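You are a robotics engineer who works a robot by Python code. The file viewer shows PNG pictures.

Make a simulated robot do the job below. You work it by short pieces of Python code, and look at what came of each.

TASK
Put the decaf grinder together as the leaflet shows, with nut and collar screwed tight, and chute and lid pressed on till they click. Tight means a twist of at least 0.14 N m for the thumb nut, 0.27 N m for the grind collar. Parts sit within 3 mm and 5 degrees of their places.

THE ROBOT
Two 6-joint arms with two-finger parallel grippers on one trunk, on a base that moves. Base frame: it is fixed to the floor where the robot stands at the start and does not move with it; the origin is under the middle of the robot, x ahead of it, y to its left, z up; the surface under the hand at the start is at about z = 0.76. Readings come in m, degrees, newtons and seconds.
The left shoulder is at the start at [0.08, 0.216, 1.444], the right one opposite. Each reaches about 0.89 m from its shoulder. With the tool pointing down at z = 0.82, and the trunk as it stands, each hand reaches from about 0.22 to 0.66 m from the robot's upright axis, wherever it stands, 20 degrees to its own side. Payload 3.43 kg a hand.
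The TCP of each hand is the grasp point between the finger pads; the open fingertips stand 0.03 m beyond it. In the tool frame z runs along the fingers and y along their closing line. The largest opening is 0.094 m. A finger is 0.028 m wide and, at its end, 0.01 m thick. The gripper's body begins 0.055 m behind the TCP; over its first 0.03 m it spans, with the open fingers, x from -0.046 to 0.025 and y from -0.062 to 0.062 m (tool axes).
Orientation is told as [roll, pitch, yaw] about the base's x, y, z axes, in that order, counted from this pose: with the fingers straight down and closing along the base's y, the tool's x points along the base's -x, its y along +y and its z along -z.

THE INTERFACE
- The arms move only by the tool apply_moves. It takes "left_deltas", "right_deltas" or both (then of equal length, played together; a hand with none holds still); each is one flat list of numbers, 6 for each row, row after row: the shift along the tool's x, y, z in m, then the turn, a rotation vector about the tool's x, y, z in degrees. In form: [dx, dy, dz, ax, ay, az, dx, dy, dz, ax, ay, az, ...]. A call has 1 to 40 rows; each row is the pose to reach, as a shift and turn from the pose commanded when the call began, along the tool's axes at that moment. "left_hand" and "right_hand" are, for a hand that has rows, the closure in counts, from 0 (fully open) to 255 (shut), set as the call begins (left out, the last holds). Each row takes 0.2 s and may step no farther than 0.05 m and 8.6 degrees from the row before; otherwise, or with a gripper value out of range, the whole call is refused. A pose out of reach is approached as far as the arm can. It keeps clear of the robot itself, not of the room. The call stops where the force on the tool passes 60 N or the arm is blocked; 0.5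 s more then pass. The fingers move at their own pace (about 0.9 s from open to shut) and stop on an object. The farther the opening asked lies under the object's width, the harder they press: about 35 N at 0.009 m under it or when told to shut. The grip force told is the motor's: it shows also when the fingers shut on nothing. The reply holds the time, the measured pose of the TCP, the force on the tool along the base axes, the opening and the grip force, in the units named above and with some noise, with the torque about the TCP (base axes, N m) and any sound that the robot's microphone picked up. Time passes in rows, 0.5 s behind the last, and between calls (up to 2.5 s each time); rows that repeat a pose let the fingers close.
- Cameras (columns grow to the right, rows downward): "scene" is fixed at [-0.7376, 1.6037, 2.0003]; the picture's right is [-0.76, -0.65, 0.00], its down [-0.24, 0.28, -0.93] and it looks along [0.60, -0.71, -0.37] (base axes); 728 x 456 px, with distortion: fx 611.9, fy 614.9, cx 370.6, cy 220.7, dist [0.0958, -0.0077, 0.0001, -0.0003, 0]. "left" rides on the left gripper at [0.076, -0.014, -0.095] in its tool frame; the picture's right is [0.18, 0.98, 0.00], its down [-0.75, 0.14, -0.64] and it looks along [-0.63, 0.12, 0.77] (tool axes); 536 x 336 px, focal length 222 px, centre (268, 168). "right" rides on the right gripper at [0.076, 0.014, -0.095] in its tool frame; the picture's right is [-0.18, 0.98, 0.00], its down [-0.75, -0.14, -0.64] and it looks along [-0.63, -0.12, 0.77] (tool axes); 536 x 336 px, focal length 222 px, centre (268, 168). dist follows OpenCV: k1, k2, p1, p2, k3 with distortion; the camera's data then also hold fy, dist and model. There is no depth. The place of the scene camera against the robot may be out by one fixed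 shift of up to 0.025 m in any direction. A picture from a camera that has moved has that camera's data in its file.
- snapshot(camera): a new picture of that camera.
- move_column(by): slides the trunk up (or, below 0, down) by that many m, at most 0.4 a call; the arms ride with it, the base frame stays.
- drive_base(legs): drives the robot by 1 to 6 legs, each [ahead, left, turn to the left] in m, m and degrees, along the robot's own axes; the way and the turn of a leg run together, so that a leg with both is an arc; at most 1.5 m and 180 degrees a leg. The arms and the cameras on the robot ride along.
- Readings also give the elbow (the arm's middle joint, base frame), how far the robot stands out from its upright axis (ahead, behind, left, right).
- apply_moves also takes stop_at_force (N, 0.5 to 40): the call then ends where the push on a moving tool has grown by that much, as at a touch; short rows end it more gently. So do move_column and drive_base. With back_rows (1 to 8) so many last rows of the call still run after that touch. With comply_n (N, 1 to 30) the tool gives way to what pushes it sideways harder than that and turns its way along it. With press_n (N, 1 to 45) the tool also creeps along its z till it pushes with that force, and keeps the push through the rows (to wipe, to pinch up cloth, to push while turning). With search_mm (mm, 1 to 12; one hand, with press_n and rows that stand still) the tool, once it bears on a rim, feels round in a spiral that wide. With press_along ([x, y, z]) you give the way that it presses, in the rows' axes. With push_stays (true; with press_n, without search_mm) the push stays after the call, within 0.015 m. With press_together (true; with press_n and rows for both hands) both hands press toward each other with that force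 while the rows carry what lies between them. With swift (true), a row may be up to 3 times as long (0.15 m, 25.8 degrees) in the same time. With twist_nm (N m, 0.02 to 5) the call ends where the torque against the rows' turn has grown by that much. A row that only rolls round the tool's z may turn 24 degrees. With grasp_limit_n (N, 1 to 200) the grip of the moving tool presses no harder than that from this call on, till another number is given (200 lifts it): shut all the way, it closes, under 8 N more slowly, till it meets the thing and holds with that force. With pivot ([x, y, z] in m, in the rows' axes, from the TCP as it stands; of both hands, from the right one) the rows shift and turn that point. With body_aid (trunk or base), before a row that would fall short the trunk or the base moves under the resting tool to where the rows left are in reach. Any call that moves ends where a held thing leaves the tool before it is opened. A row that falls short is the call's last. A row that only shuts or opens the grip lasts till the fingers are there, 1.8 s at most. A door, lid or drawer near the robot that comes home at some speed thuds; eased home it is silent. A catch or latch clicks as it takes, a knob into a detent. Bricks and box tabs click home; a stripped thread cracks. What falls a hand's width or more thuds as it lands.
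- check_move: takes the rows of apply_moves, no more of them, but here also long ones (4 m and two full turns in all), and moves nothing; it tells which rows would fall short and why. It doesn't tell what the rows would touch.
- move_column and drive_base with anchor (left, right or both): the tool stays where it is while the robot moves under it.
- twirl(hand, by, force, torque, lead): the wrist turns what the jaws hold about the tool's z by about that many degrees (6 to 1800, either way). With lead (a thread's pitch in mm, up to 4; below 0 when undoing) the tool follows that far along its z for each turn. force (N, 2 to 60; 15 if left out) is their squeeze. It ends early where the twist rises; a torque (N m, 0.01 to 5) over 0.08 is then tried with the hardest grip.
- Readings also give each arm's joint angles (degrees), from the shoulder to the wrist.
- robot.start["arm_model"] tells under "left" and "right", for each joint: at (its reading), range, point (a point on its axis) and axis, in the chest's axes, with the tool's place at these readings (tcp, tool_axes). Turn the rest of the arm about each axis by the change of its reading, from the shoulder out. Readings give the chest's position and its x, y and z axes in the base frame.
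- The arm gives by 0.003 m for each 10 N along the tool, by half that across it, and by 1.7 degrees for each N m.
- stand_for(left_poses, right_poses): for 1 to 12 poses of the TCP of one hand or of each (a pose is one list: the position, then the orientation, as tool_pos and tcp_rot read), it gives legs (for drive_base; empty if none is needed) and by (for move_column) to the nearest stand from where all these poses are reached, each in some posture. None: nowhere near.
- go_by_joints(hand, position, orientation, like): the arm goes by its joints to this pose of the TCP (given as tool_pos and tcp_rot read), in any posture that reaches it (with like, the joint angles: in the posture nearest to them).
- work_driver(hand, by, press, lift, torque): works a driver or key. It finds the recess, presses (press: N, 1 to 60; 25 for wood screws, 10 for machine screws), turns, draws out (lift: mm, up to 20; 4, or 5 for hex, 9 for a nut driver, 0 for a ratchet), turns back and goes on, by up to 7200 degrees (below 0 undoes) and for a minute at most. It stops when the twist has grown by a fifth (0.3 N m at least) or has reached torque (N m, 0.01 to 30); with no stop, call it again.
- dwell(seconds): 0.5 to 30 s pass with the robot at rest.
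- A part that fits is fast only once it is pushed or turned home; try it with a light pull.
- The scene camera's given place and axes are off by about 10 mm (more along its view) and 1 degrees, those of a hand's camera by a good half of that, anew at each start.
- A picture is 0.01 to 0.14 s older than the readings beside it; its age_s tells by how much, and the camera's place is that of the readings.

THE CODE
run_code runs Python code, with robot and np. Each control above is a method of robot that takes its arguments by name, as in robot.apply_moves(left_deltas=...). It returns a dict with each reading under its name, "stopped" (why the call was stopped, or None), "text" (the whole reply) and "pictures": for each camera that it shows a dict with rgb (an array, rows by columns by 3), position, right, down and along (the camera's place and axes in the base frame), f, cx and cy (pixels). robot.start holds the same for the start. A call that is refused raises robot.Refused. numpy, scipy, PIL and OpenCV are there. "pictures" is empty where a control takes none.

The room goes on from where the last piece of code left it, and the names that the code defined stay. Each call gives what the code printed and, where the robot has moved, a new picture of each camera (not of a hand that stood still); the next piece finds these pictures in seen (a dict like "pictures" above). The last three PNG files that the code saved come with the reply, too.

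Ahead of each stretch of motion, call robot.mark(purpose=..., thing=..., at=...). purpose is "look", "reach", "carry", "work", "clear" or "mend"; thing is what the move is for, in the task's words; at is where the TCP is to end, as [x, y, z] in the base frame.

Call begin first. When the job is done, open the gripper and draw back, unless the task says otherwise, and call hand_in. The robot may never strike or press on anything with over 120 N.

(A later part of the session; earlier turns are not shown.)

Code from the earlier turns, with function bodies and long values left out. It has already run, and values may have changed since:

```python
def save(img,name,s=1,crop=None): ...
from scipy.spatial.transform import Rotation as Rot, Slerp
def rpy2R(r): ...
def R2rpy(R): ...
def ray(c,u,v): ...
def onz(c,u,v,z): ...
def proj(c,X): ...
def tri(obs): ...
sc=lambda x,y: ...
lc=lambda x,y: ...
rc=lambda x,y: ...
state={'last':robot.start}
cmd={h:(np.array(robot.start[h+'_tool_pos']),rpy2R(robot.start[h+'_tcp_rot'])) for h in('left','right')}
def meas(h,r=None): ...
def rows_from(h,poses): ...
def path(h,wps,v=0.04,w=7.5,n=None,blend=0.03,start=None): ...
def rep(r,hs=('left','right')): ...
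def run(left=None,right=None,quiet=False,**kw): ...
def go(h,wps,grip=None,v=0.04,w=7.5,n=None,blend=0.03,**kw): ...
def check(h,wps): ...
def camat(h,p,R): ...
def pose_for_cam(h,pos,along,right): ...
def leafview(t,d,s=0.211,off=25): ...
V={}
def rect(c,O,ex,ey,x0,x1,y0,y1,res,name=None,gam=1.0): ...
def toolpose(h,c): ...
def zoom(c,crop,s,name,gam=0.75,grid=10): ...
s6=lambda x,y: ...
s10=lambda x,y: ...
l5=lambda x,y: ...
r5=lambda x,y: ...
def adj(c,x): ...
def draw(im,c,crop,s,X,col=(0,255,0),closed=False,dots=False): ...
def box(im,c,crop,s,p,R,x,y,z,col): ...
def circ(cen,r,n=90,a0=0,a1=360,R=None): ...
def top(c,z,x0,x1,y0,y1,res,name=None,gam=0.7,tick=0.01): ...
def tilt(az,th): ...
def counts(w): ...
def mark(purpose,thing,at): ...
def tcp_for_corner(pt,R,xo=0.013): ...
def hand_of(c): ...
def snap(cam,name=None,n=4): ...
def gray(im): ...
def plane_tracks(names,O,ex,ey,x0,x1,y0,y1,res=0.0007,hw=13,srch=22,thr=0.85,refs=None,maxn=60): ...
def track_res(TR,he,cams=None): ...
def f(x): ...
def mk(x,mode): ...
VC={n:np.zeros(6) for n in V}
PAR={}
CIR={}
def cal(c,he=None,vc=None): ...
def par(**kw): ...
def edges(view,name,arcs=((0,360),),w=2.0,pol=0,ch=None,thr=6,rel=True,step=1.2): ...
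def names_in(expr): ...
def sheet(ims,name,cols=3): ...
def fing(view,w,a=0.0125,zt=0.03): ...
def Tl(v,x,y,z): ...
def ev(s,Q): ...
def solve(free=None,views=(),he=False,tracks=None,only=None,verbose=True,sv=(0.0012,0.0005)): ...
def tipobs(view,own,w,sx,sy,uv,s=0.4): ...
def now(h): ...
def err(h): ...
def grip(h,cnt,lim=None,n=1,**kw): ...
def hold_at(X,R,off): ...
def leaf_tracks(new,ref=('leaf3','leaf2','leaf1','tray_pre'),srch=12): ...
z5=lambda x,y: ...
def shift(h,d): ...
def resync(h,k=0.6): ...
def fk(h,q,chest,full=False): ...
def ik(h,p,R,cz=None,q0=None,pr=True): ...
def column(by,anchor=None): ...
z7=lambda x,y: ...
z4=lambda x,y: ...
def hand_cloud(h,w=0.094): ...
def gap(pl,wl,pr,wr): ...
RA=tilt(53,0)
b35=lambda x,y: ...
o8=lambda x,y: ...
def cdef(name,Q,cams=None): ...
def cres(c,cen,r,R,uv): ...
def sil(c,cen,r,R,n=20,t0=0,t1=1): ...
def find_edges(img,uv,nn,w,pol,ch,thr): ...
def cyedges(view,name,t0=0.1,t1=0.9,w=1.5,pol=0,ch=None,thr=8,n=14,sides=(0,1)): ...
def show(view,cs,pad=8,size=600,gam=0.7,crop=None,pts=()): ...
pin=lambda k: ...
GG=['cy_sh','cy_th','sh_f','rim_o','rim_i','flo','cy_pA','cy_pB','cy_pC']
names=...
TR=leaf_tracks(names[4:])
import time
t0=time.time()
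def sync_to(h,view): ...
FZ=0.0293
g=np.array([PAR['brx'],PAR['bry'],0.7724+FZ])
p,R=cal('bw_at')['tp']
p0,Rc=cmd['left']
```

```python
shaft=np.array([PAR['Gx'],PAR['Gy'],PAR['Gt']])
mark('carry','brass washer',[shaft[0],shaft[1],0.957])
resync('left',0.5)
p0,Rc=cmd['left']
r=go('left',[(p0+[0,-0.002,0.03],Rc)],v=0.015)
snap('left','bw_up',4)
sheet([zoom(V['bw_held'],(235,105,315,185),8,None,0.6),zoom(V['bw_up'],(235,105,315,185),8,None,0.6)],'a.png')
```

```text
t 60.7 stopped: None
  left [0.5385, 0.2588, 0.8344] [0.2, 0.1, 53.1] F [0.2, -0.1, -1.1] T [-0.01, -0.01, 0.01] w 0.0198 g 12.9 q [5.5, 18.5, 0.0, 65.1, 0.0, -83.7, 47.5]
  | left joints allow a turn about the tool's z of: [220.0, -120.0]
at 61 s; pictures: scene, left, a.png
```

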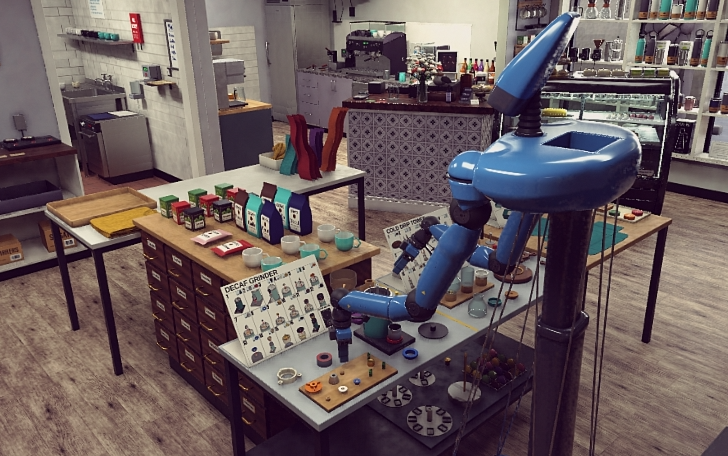

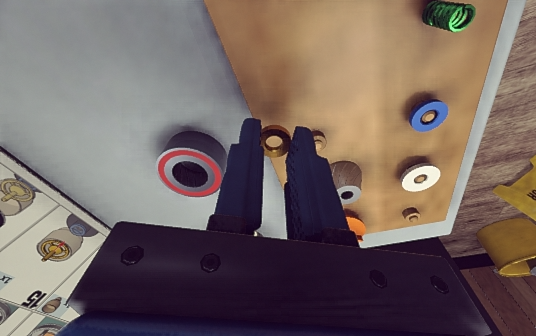

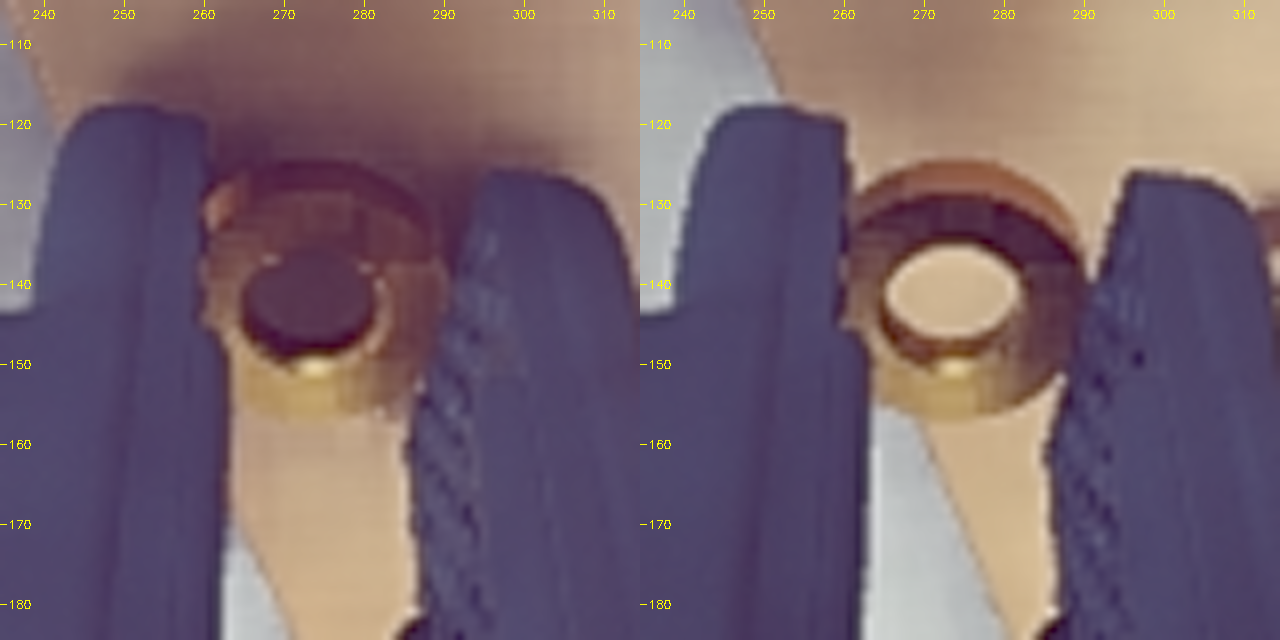

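```python
def held_rings(view,tag,rings,X0,arcs,w=(3,1.5),free='',verbose=True):
    """rings: {suffix:(dz expr, r expr)}; fits the part's top centre (tag x,y,z) in the world for this view"""
    par(**{tag+'x':X0[0],tag+'y':X0[1],tag+'z':X0[2]})
    for k,(dz,r) in rings.items(): CIR[tag+k]=('%sx,%sy,%sz-(%s),%s'%(tag,tag,tag,dz,r),)
    for ww in w:
        for k,a in arcs.items(): edges(view,tag+k,a[0],ww,*a[1:])
        solve([tag+'x',tag+'y',tag+'z']+free.split(),verbose=verbose and ww==w[-1])
    p,R=cal(view)['tp'];return R.T@(np.array([PAR[tag+a] for a in'xyz'])-p)
p,R=cal('bw_up')['tp']
BRR={'_o':('0','bro'),'_i':('0','bri'),'_b':('0.004','bro'),'_ib':('0.004','bri')}
off=held_rings('bw_up','b1',BRR,p+R@np.array([-.001,0,.029]),{'_o':([(-50,50),(135,215)],0),'_i':([(-70,70)],-1),'_b':([(-50,50)],1),'_ib':([(120,240)],-1)},w=(2,1.2));print(off*1e3)
sheet([show('bw_up',['b1'+k for k in BRR],size=500)],'a.png')
def via_top(p_from,p_to,R,az=53):
    return [(np.array([0.5*p_from[0]+0.5*0.575,0.175,0.5*(p_from[2]+p_to[2])+0.035]),tilt(az,0)),(np.array([p_to[0]-0.008,p_to[1]+0.075,p_to[2]+0.002]),tilt(az,0)),(p_to,R)]
hov=hold_at(shaft+[0,0,0.004+0.005],RA,off)
wp=via_top(cmd['left'][0],hov[0],RA)
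for a in wp: ik('left',*a)
```

```text
b1x=540.0(0.1)  b1y=261.0(0.3)  b1z=805.6(0.5)
rms px: 
[-1.41    0.4392 29.195 ]
left [0.558 0.175 0.964] cz 1.4435 q [  -5.   21.   85.    0. -106.   58.] miss 0.0 elbow [0.24 0.2  1.12]
left [0.582 0.079 1.027] cz 1.4435 q [ -15.   30.   82.    0. -112.   68.] miss 0.0 elbow [0.28 0.16 1.15]
left [0.59  0.004 1.025] cz 1.4435 q [ -23.   35.   72.    0. -108.   76.] miss 0.0 elbow [0.3  0.12 1.17]
at 61 s; pictures: a.png
```

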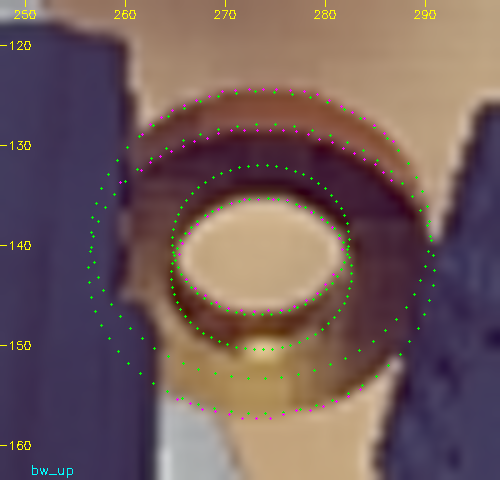

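```python
r=go('left',wp,v=0.04)
err('left')
snap('left','bw_hov',5);snap('right','bw_hovR',5)
sheet([zoom(V['bw_hov'],(170,20,380,200),4,None,0.7),zoom(V['bw_hovR'],(426,100,536,220),7,None,0.7)],'a.png')
```

```text
t 63.4 stopped: None
  left [0.5876, 0.0035, 1.0274] [-0.3, 0.0, 52.9] F [-0.1, 0.2, 1.0] T [-0.02, 0.02, 0.01] w 0.0198 g 12.4 q [-22.6, 34.6, 0.0, 73.7, 0.2, -108.1, 75.7]
  | left joints allow a turn about the tool's z of: [240.0, -90.0]
  now left [0.5888 0.0042 1.0277] [-0.27  0.15 53.06] now-cmd mm [-1.5  0.4  3.1] [-0.28 -0.12  0.06]
at 63 s; pictures: scene, left, a.png
```

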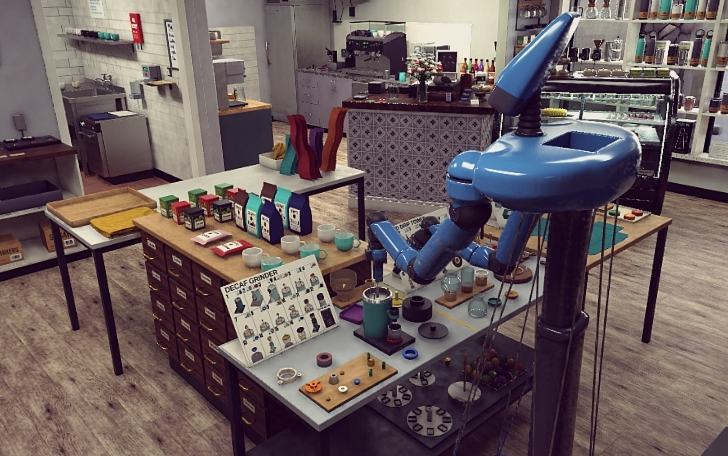

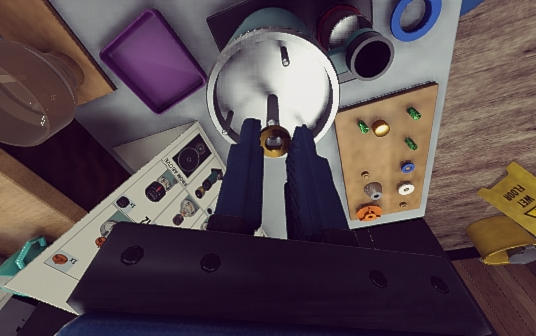

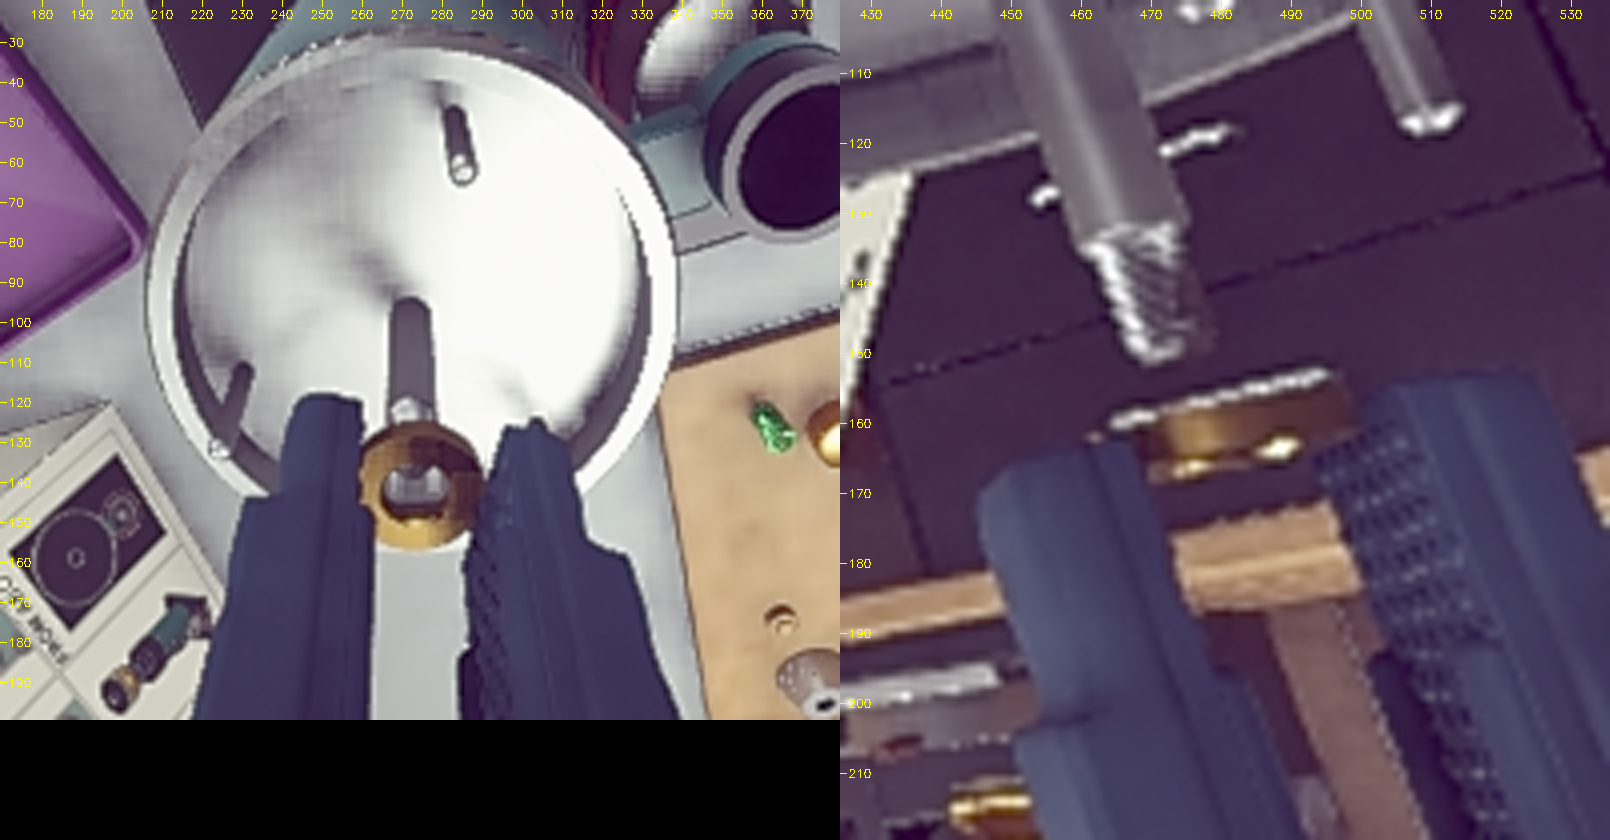

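```python
def locL(v,ws=(3,1.3),pins='AC',shaft_t=(0.05,0.45),verbose=True,arcs=((-110,-25),(35,110))):
    for w in ws:
        edges(v,'rim_o',arcs,w,-1,thr=10); edges(v,'rim_i',[a for a in((-115,-70),(70,115))],w,1,thr=10)
        if shaft_t: cyedges(v,'cy_sh',*shaft_t,w,1,thr=15); 
        for n in pins: cyedges(v,'cy_p'+n,0.15,0.6,min(w,2),1,thr=15,n=8)
        solve('zzz',views=[v],verbose=verbose and w==ws[-1],sv=(0.0015,0.001))
def locR(v,ws=(2,1.2),pins='ABC',shaft_t=(0.3,0.95),verbose=True):
    VC[v]=VC['obs0R'].copy() if v not in VC else VC[v]
    for w in ws:
        if shaft_t: cyedges(v,'cy_sh',*shaft_t,w,0,thr=4,n=20)
        for n in pins: cyedges(v,'cy_p'+n,0.55,0.9,w,0,thr=4,n=8)
        edges(v,'rim_i',[(40,100),(-130,-40)],w,1,thr=4);edges(v,'rim_o',[(-40,40),(-130,-100)],w,-1,thr=4)
        solve('zzz',views=[v],verbose=verbose and w==ws[-1],sv=(0.0015,0.001))
locL('bw_hov');edges('bw_hov','sh_f',[(-60,60)],1.5,1);locR('bw_hovR')
solve('G',views=['bw_hov','bw_hovR','obs0R'],only=lambda v,c:v!='right0')
p,R=cal('bw_hov')['tp']
off2=held_rings('bw_hov','b2',BRR,p+R@off,{'_o':([(135,215)],1),'_b':([(-50,-20),(20,50)],1)},w=(1.5,),verbose=False)
X=p+R@off;PAR.update(b2x=X[0],b2y=X[1],b2z=X[2]);print(X,off2*1e3)
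sheet([show('bw_hov',GG+['b2_o','b2_b','sh_t'],size=800),show('bw_hovR',['cy_sh','cy_th','b2_o','b2_b','sh_t','cy_pB'],size=800)],'a.png')
print('shift',(np.array([PAR['Gx'],PAR['Gy'],PAR['Gt']])-X)*1e3)
```

```text
rms px: 
 vc bw_hov [-0.28  0.06  0.67  0.41 -0.77 -1.31]

rms px: 
 vc bw_hovR [-0.15 -0.2  -0.19 -0.15 -0.63 -1.37]
Gx=591.1(0.4)  Gy=6.0(0.8)  Gf=926.0(0.6)  Gt=987.5(0.7)  Gs=972.3(1.0)  Gr=4.9(0.0)  Gtr=3.5(0.1)  Grz=942.0(0.6)  Gro=54.5(0.2)  Gri=49.7(0.2)  Gpr=40.9(0.2)  Gpa=-133.9(0.9)  Gpz=961.7(0.6)  Gpd=2.5(0.0)
rms px: 
 vc bw_hov [-0.07 -0.39  0.71  0.47 -0.08 -0.04]
 vc bw_hovR [ 0.04 -0.22 -0.27 -0.01 -0.02 -0.14]
 vc obs0R [ 0.21  0.07  0.14 -0.34  0.12  0.2 ]
[0.5899 0.0053 0.9985] [-1.1696  0.415  28.7627]
shift [  1.1633   0.6471 -10.9521]
at 63 s; pictures: a.png
```

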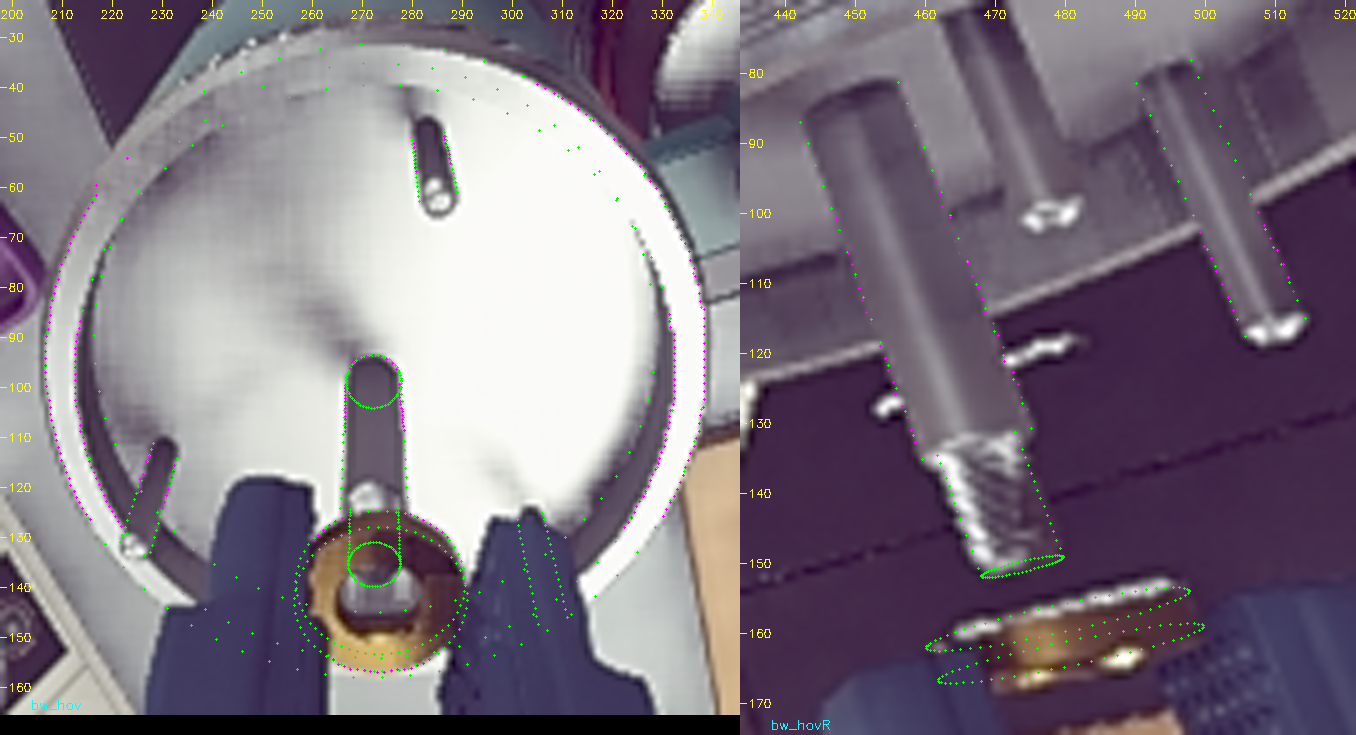

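```python
off=0.5*(off+off2)+np.array([0.0003,0,-0.0005])
def offs(view,off,target=None):
    p,R=cal(view)['tp'];X=p+R@off; T_=np.array([PAR['Gx'],PAR['Gy']]) if target is None else np.array(target[:2])
    print('  part at',np.round(X*1e3,1),'shift',np.round((T_-X[:2])*1e3,2)); return X,T_-X[:2]
X,d=offs('bw_hov',off)
p0,Rc=cmd['left']
dz=PAR['Gs']+0.004+0.004-X[2]
r=go('left',[(p0+[d[0],d[1],-0.003],Rc),(p0+[d[0],d[1],dz],Rc)],v=0.005,blend=0.001,stop_at_force=2.5)
snap('left','bw_h2',4);snap('right','bw_h2R',4)
locL('bw_h2',shaft_t=(0.05,0.3));locR('bw_h2R',shaft_t=(0.3,0.8),pins='AC')
X,d=offs('bw_h2',off);PAR.update(b2x=X[0],b2y=X[1],b2z=X[2])
sheet([show('bw_h2',['cy_sh','sh_f','b2_o','b2_i','b2_b','sh_t'],size=700),show('bw_h2R',['cy_sh','cy_th','b2_o','b2_b','sh_t'],size=700)],'a.png')
```

```text
part at [589.7   5.  999.2] shift [1.41 0.99]
t 65.1 stopped: None
  left [0.5896, 0.005, 1.0069] [-0.3, 0.0, 52.9] F [-0.3, 0.1, 0.1] T [0.01, 0.01, 0.02] w 0.0198 g 12.2 q [-22.5, 34.0, 0.0, 71.0, 0.2, -104.8, 75.5]
  | left joints allow a turn about the tool's z of: [240.0, -90.0]

rms px: 
 vc bw_h2 [ 0.64 -0.29  0.85  0.82  0.97  0.96]

rms px: 
 vc bw_h2R [ 0.37 -0.19  0.3  -0.    0.27 -0.16]
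  part at [590.8   6.8 979.1] shift [ 0.32 -0.78]
at 65 s; pictures: scene, left, a.png
```

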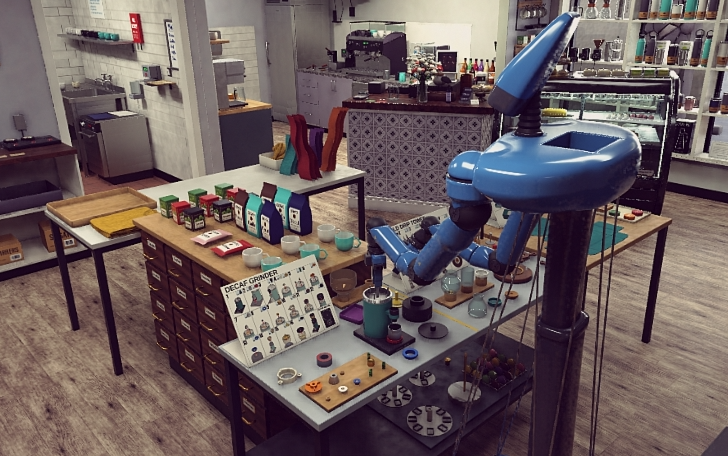

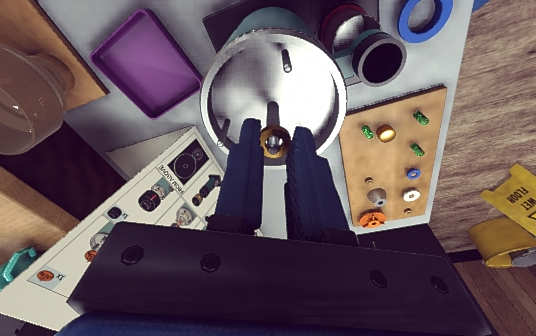

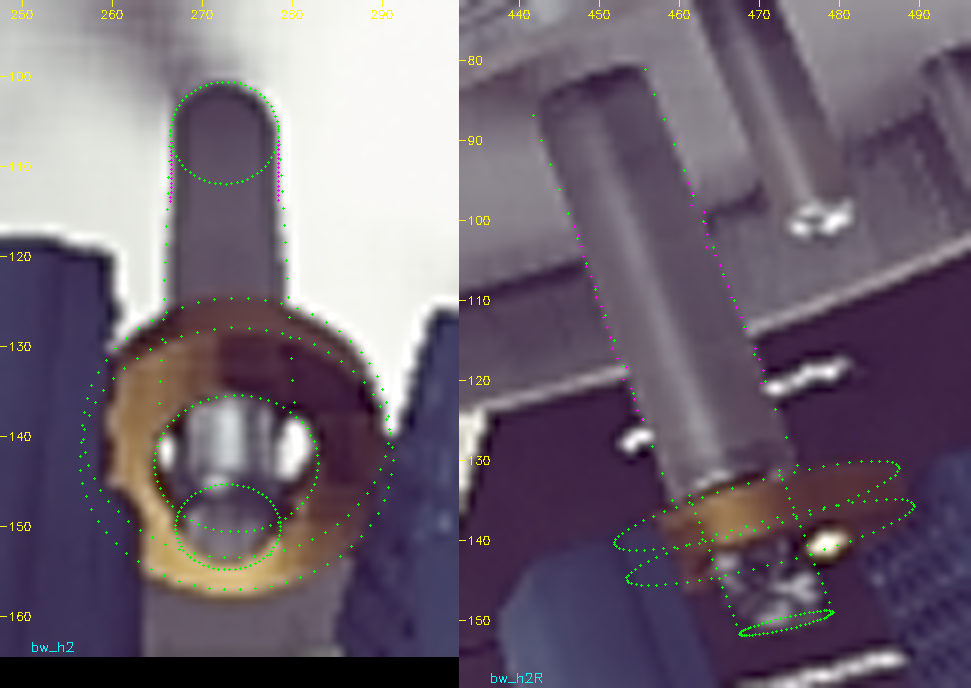

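```python
p0,Rc=cmd['left']
dz=PAR['Gf']+0.004-X[2]-0.002
rows=[(p0+[d[0],d[1],-0.001],Rc),(p0+[d[0],d[1],-0.003],Rc),(p0+[d[0],d[1],-0.006],Rc)]+[(p0+[d[0],d[1],z],Rc) for z in np.linspace(-0.010,dz+0.004,9)]+[(p0+[d[0],d[1],dz+0.002],Rc),(p0+[d[0],d[1],dz],Rc)]
r=run(left=rows,stop_at_force=3)
snap('left','bw_h3',4);snap('right','bw_h3R',4)
p,R=cal('bw_h3')['tp'];print(p+R@off)
sheet([zoom(V['bw_h3'],(170,20,380,200),4,None,0.7),zoom(V['bw_h3R'],(400,40,536,160),6,None,0.7)],'a.png')
```

```text
t 66.3 stopped: stopped in row 4 (left hand): the force on the tool changed by as much as was asked; the commanded pose now lies on the row's line, as far along as the tool got
  left [0.5894, 0.005, 1.0043] [-0.2, 0.0, 52.9] F [0.3, -0.3, 0.1] T [0.05, -0.02, 0.04] w 0.0198 g 12.1 q [-22.4, 34.2, 0.0, 70.3, 0.2, -104.3, 75.5]
  | left joints allow a turn about the tool's z of: [240.0, -90.0] | stopped in row 4 (left hand): the force on the tool changed by as much as was asked; the commanded pose now lies on the row's line, as far along as the tool got
[0.5906 0.0048 0.9743]
at 66 s; pictures: scene, a.png
```

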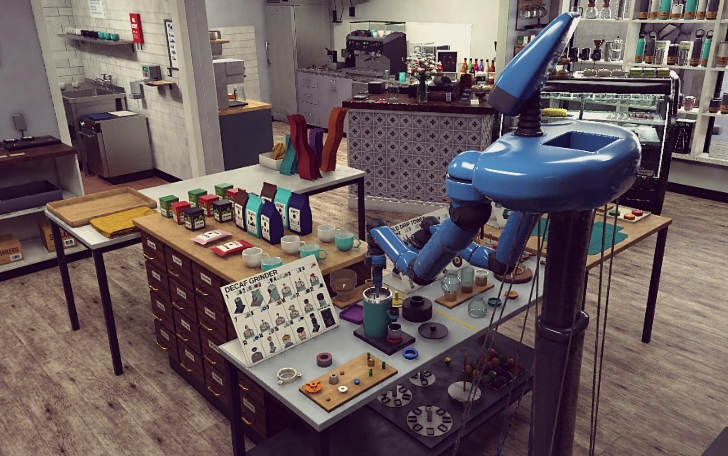

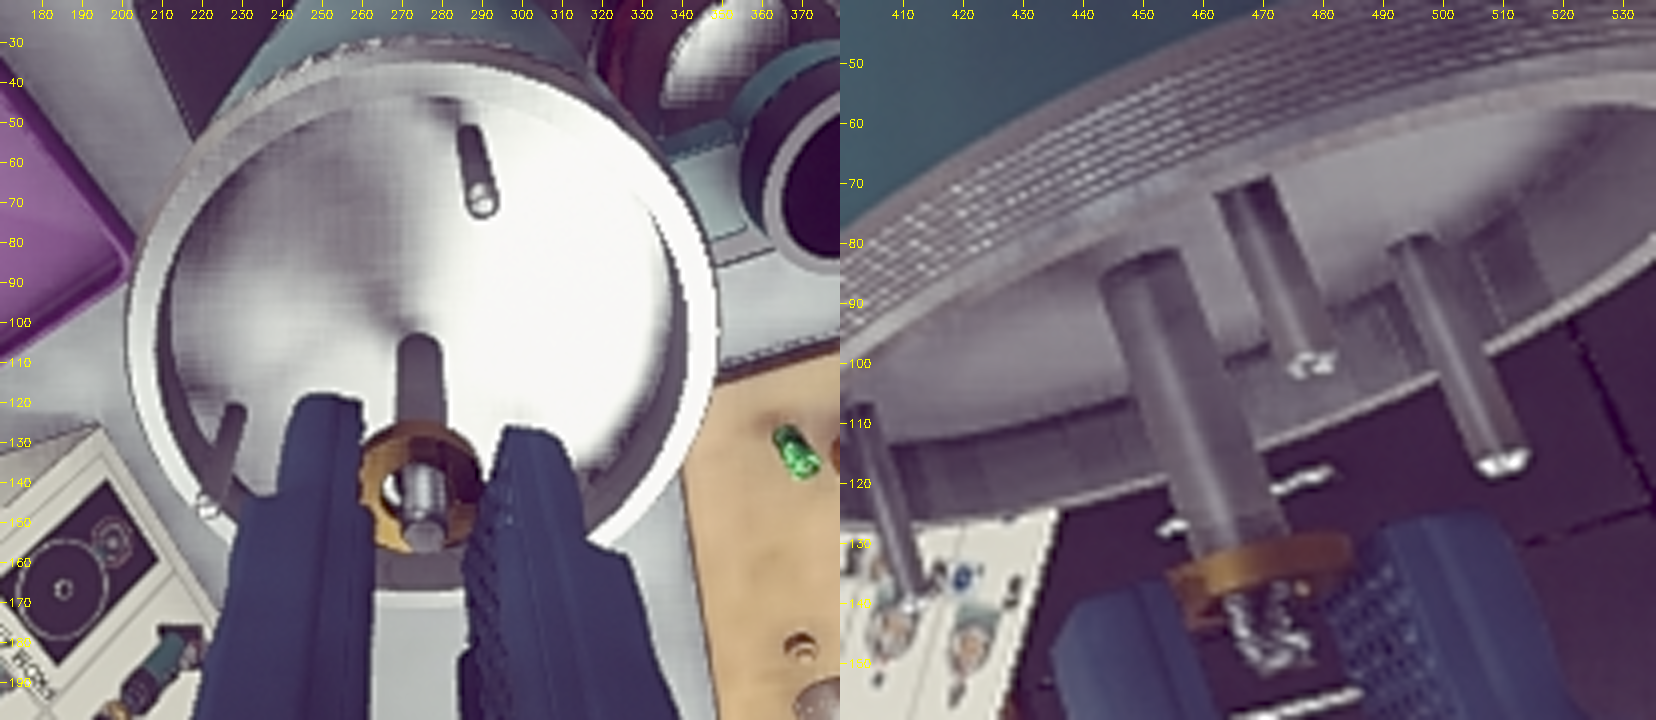

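```python
locL('bw_h3',shaft_t=(0.05,0.3));locR('bw_h3R',shaft_t=(0.3,0.8),pins='AC')
X,d=offs('bw_h3',off);PAR.update(b2x=X[0],b2y=X[1],b2z=X[2])
sheet([show('bw_h3',['cy_sh','sh_f','b2_o','b2_i','b2_b','sh_t'],size=700),show('bw_h3R',['cy_sh','cy_th','b2_o','b2_b','sh_t'],size=700)],'a.png')
for v in('bw_hov','bw_h2','bw_h3'): print(v,V[v]['tp'][0]*1e3,cal(v)['tp'][0]*1e3)
```

```text
rms px: 
 vc bw_h3 [ 0.58 -0.36  1.86  1.36  0.8   2.2 ]

rms px: 
 vc bw_h3R [ 0.07 -0.13  0.18 -0.12  0.45 -0.11]
  part at [592.    5.8 976.5] shift [-0.92  0.23]
bw_hov [ 588.7909    4.1898 1027.7359] [ 589.3396    4.0994 1027.6924]
bw_h2 [ 589.5795    4.7312 1006.6616] [ 590.4545    5.8295 1007.6244]
bw_h3 [ 590.2554    3.9015 1002.7678] [ 591.6914    4.8173 1004.9715]
at 66 s; pictures: a.png
```

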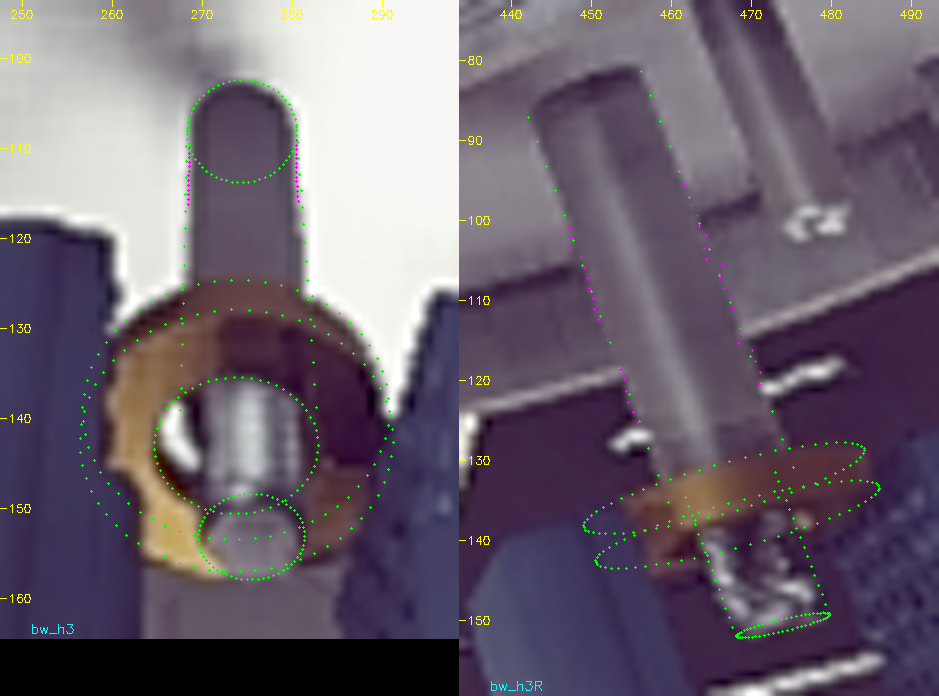

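```python
cmd['left']=now('left');p0,Rc=cmd['left']
dz=PAR['Gf']+0.004-X[2]-0.002
rows=[(p0+[d[0]*.5,d[1]*.5,0],Rc),(p0+[d[0]*.9,d[1]*.9,-0.0005],Rc),(p0+[d[0],d[1],-0.0015],Rc),(p0+[d[0],d[1],-0.003],Rc)]+[(p0+[d[0],d[1],z],Rc) for z in np.linspace(-0.007,dz+0.004,9)]+[(p0+[d[0],d[1],dz+0.002],Rc),(p0+[d[0],d[1],dz],Rc)]
r=run(left=rows,stop_at_force=4)
snap('left','bw_h4',4);snap('right','bw_h4R',4)
p,R=cal('bw_h4')['tp'];print(p+R@off)
sheet([zoom(V['bw_h4'],(170,20,380,220),4,None,0.7),zoom(V['bw_h4R'],(400,40,536,160),6,None,0.7)],'a.png')
```

```text
t 67.9 stopped: stopped in row 5 (left hand): the force on the tool changed by as much as was asked; the commanded pose now lies on the row's line, as far along as the tool got
  left [0.5886, 0.0048, 1.0027] [-0.2, 0.0, 52.9] F [0.7, 1.5, 0.0] T [0.03, -0.02, 0.02] w 0.0198 g 12.6 q [-22.4, 34.1, 0.0, 70.2, 0.1, -104.1, 75.5]
  | left joints allow a turn about the tool's z of: [240.0, -90.0] | stopped in row 5 (left hand): the force on the tool changed by as much as was asked; the commanded pose now lies on the row's line, as far along as the tool got
[0.5911 0.0059 0.9739]
at 68 s; pictures: scene, a.png
```

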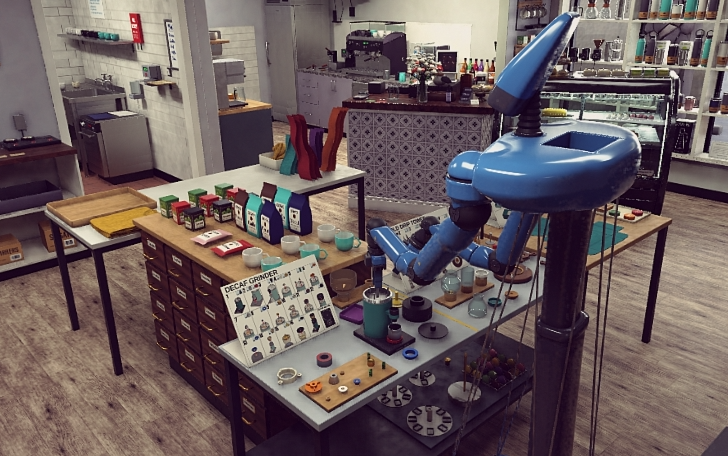

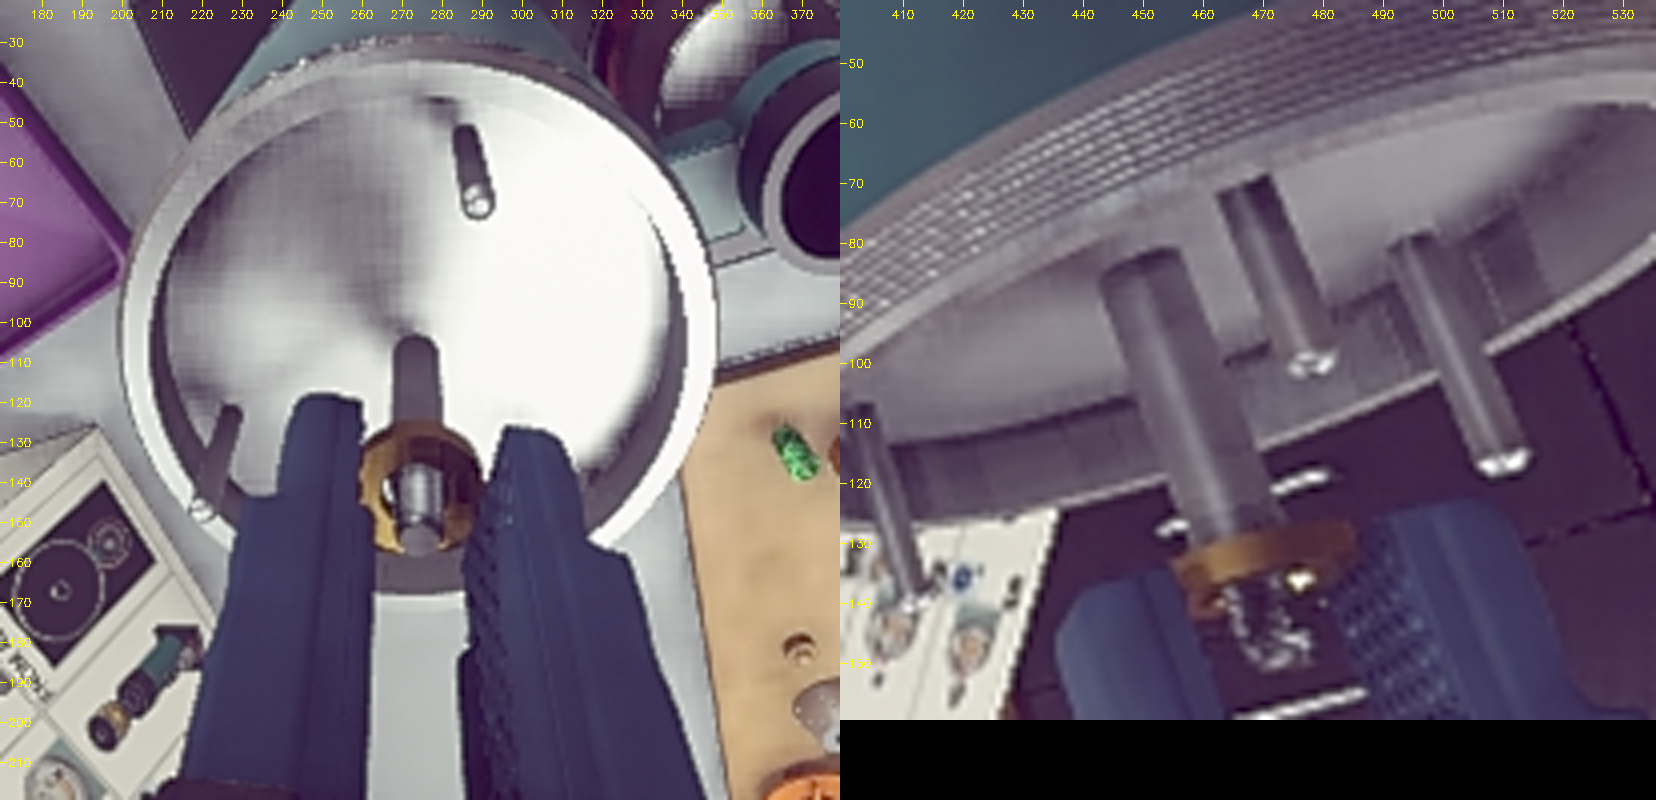

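```python
locL('bw_h4',shaft_t=(0.05,0.3));locR('bw_h4R',shaft_t=(0.3,0.8),pins='AC')
X,d=offs('bw_h4',off);PAR.update(b2x=X[0],b2y=X[1],b2z=X[2])
sheet([show('bw_h4',['cy_sh','b2_o','b2_i','b2_b','sh_t'],size=800,crop=(250,115,296,165)),show('bw_h4R',['cy_sh','cy_th','b2_o','b2_b','sh_t'],size=800,crop=(446,112,496,158))],'a.png')
sheet([zoom(V[v],(250,115,296,165),8,None) for v in('bw_hov','bw_h2','bw_h3','bw_h4')]+[zoom(V[v+'R'],(446,112,492,162),8,None) for v in('bw_hov','bw_h2','bw_h3','bw_h4')],'b.png',4)
```

```text
rms px: 
 vc bw_h4 [ 0.37 -0.09  1.28  0.41  0.28  1.14]

rms px: 
 vc bw_h4R [ 0.04 -0.23 -0.32  0.1   0.44 -0.27]
  part at [591.5   6.3 975.1] shift [-0.44 -0.28]
at 68 s; pictures: a.png, b.png
```

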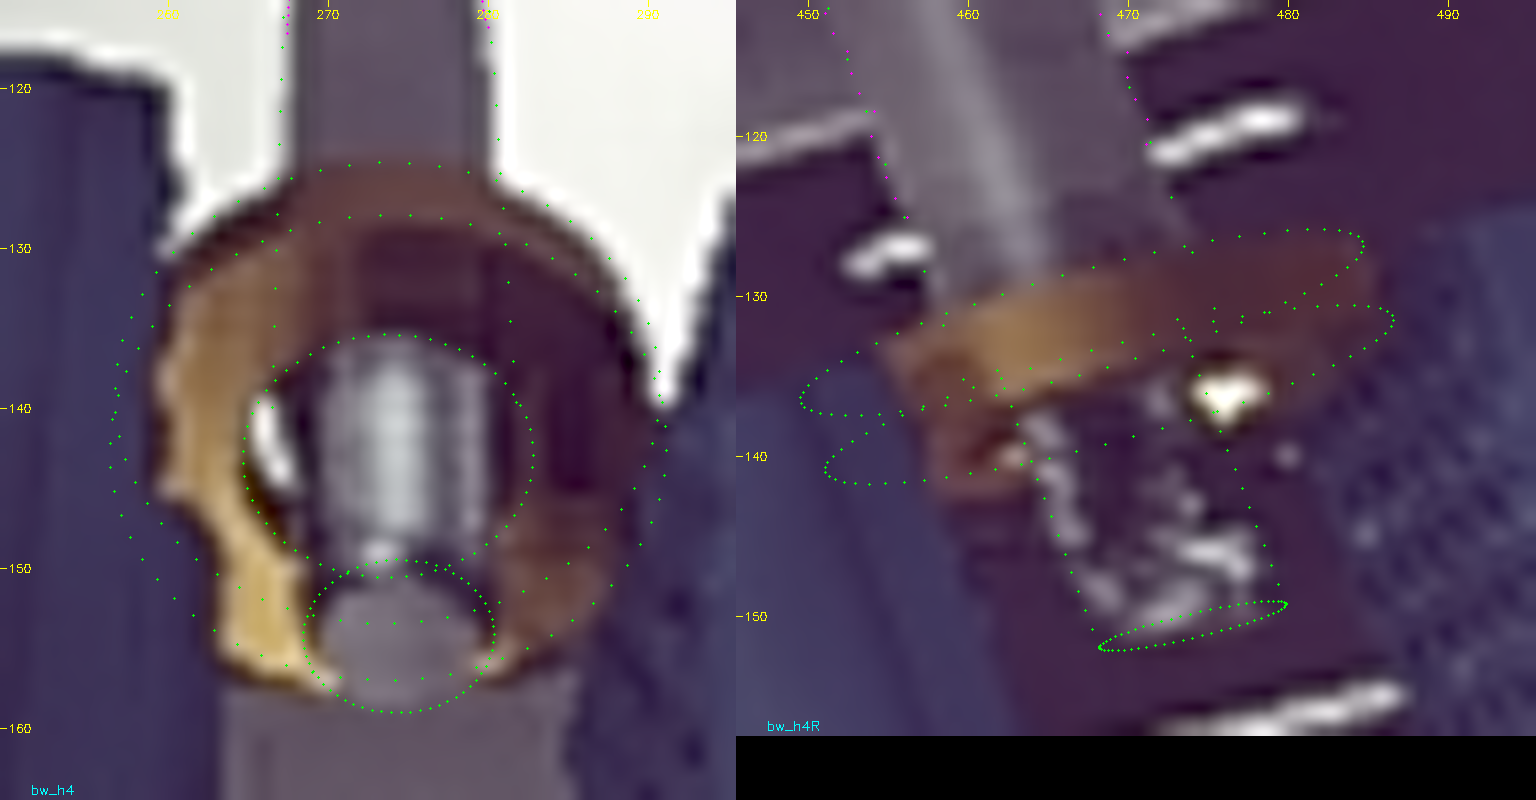

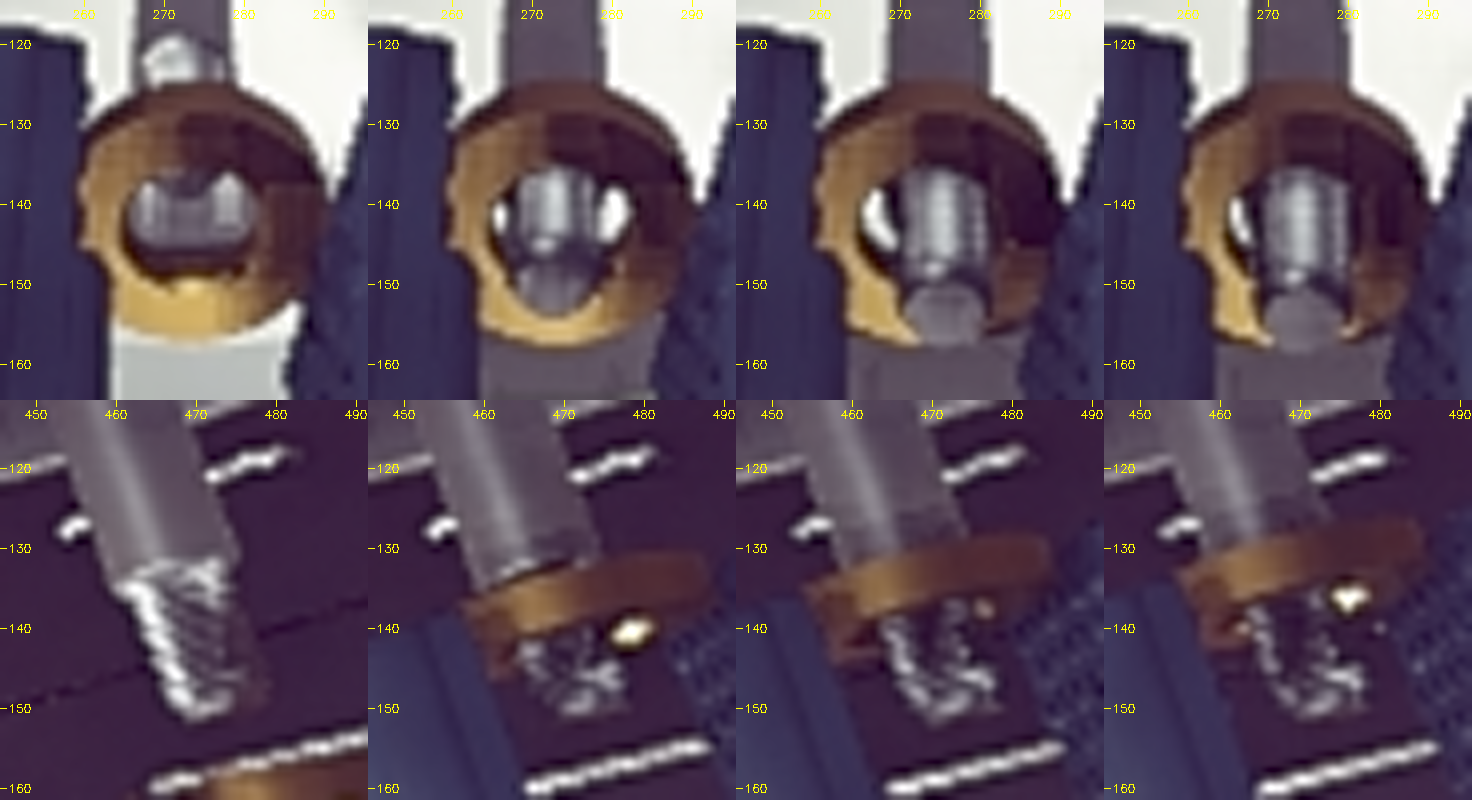

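```python
r=robot.dwell(seconds=1.0);state['last']=r;rep(r,['left']);print(r['text'])
```

```text
t 68.9 stopped: None
  left [0.5886, 0.0048, 1.0031] [-0.2, 0.0, 52.9] F [-0.4, 1.0, -0.7] T [0.0, 0.0, 0.04] w 0.0198 g 12.2 q [-22.4, 34.1, 0.0, 70.2, 0.2, -104.2, 75.5]
t: 68.9
left_tool_pos: [0.5886, 0.0048, 1.0031]
left_tcp_rot: [-0.2, 0.0, 52.9]
left_contact_force: [-0.4, 1.0, -0.7]
left_mean force: [-0.36, 1.02, -0.42]
left_ft_torque: [0.0, 0.0, 0.04]
left_grip_width: 0.0198
left_gripper_force: 12.2
left_joint angles: [-22.4, 34.1, 0.0, 70.2, 0.2, -104.2, 75.5]
left_elbow: [0.2962, 0.1279, 1.166]
right_tool_pos: [0.6116, -0.1642, 0.994]
right_tcp_rot: [0.2, -35.1, 31.6]
right_contact_force: [-0.6, 0.0, -0.2]
right_mean force: [0.2, -0.24, -0.17]
right_ft_torque: [0.0, 0.0, -0.03]
right_grip_width: 0.0478
right_gripper_force: 0.0
right_joint angles: [1.5, 13.0, 0.0, 94.9, 19.0, -78.2, -32.2]
right_elbow: [0.1987, -0.2156, 1.1005]
trunk travel left (down, up): [-0.776, 0.064]
robot x, y, heading: [0.0026, -0.0007, 0.0]
stands out: [0.653, 0.332, 0.307, 0.305]
chest position: [-0.001, 0.0007, 1.4435]
chest axes: [[1.0, 0.0, -0.0002], [0.0, 1.0, -0.0001], [0.0002, 0.0001, 1.0]]
at 69 s; pictures: scene
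```

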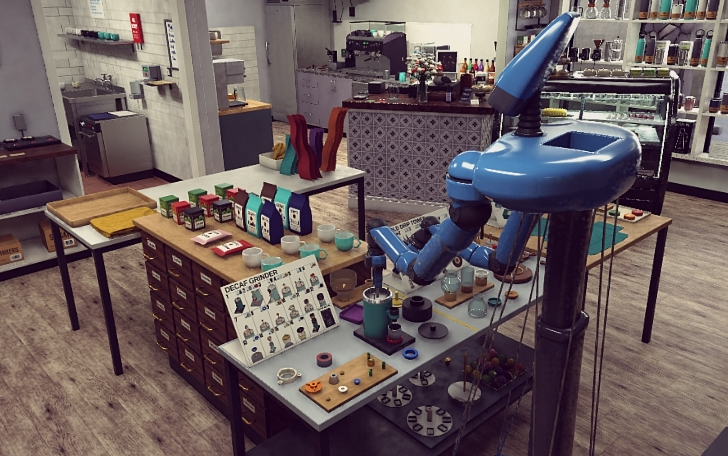

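```python
cmd['left']=now('left');p0,Rc=cmd['left']
dz=PAR['Gf']+0.004-X[2]-0.001
dd=[-0.0002,0.0003]
rows=[(p0+[dd[0],dd[1],z],Rc) for z in [-0.001,-0.003]+list(np.linspace(-0.007,dz+0.004,9))+[dz+0.002,dz]]
r=run(left=rows,stop_at_force=6,comply_n=1.5)
snap('left','bw_h5',4);snap('right','bw_h5R',4)
p,R=cal('bw_h5')['tp'];print(p+R@off)
sheet([zoom(V['bw_h5'],(170,20,380,220),4,None,0.7),zoom(V['bw_h5R'],(400,40,536,160),6,None,0.7)],'a.png')
```

```text
t 71.8 stopped: None
  left [0.5903, 0.0047, 0.9569] [-0.3, 0.0, 52.9] F [0.4, 0.4, -0.5] T [0.01, 0.0, -0.01] w 0.0198 g 12.6 q [-22.4, 33.5, 0.0, 63.1, 0.2, -96.4, 75.4]
  | left joints allow a turn about the tool's z of: [240.0, -90.0]
[0.5899 0.0054 0.9288]
at 72 s; pictures: scene, left, a.png
```

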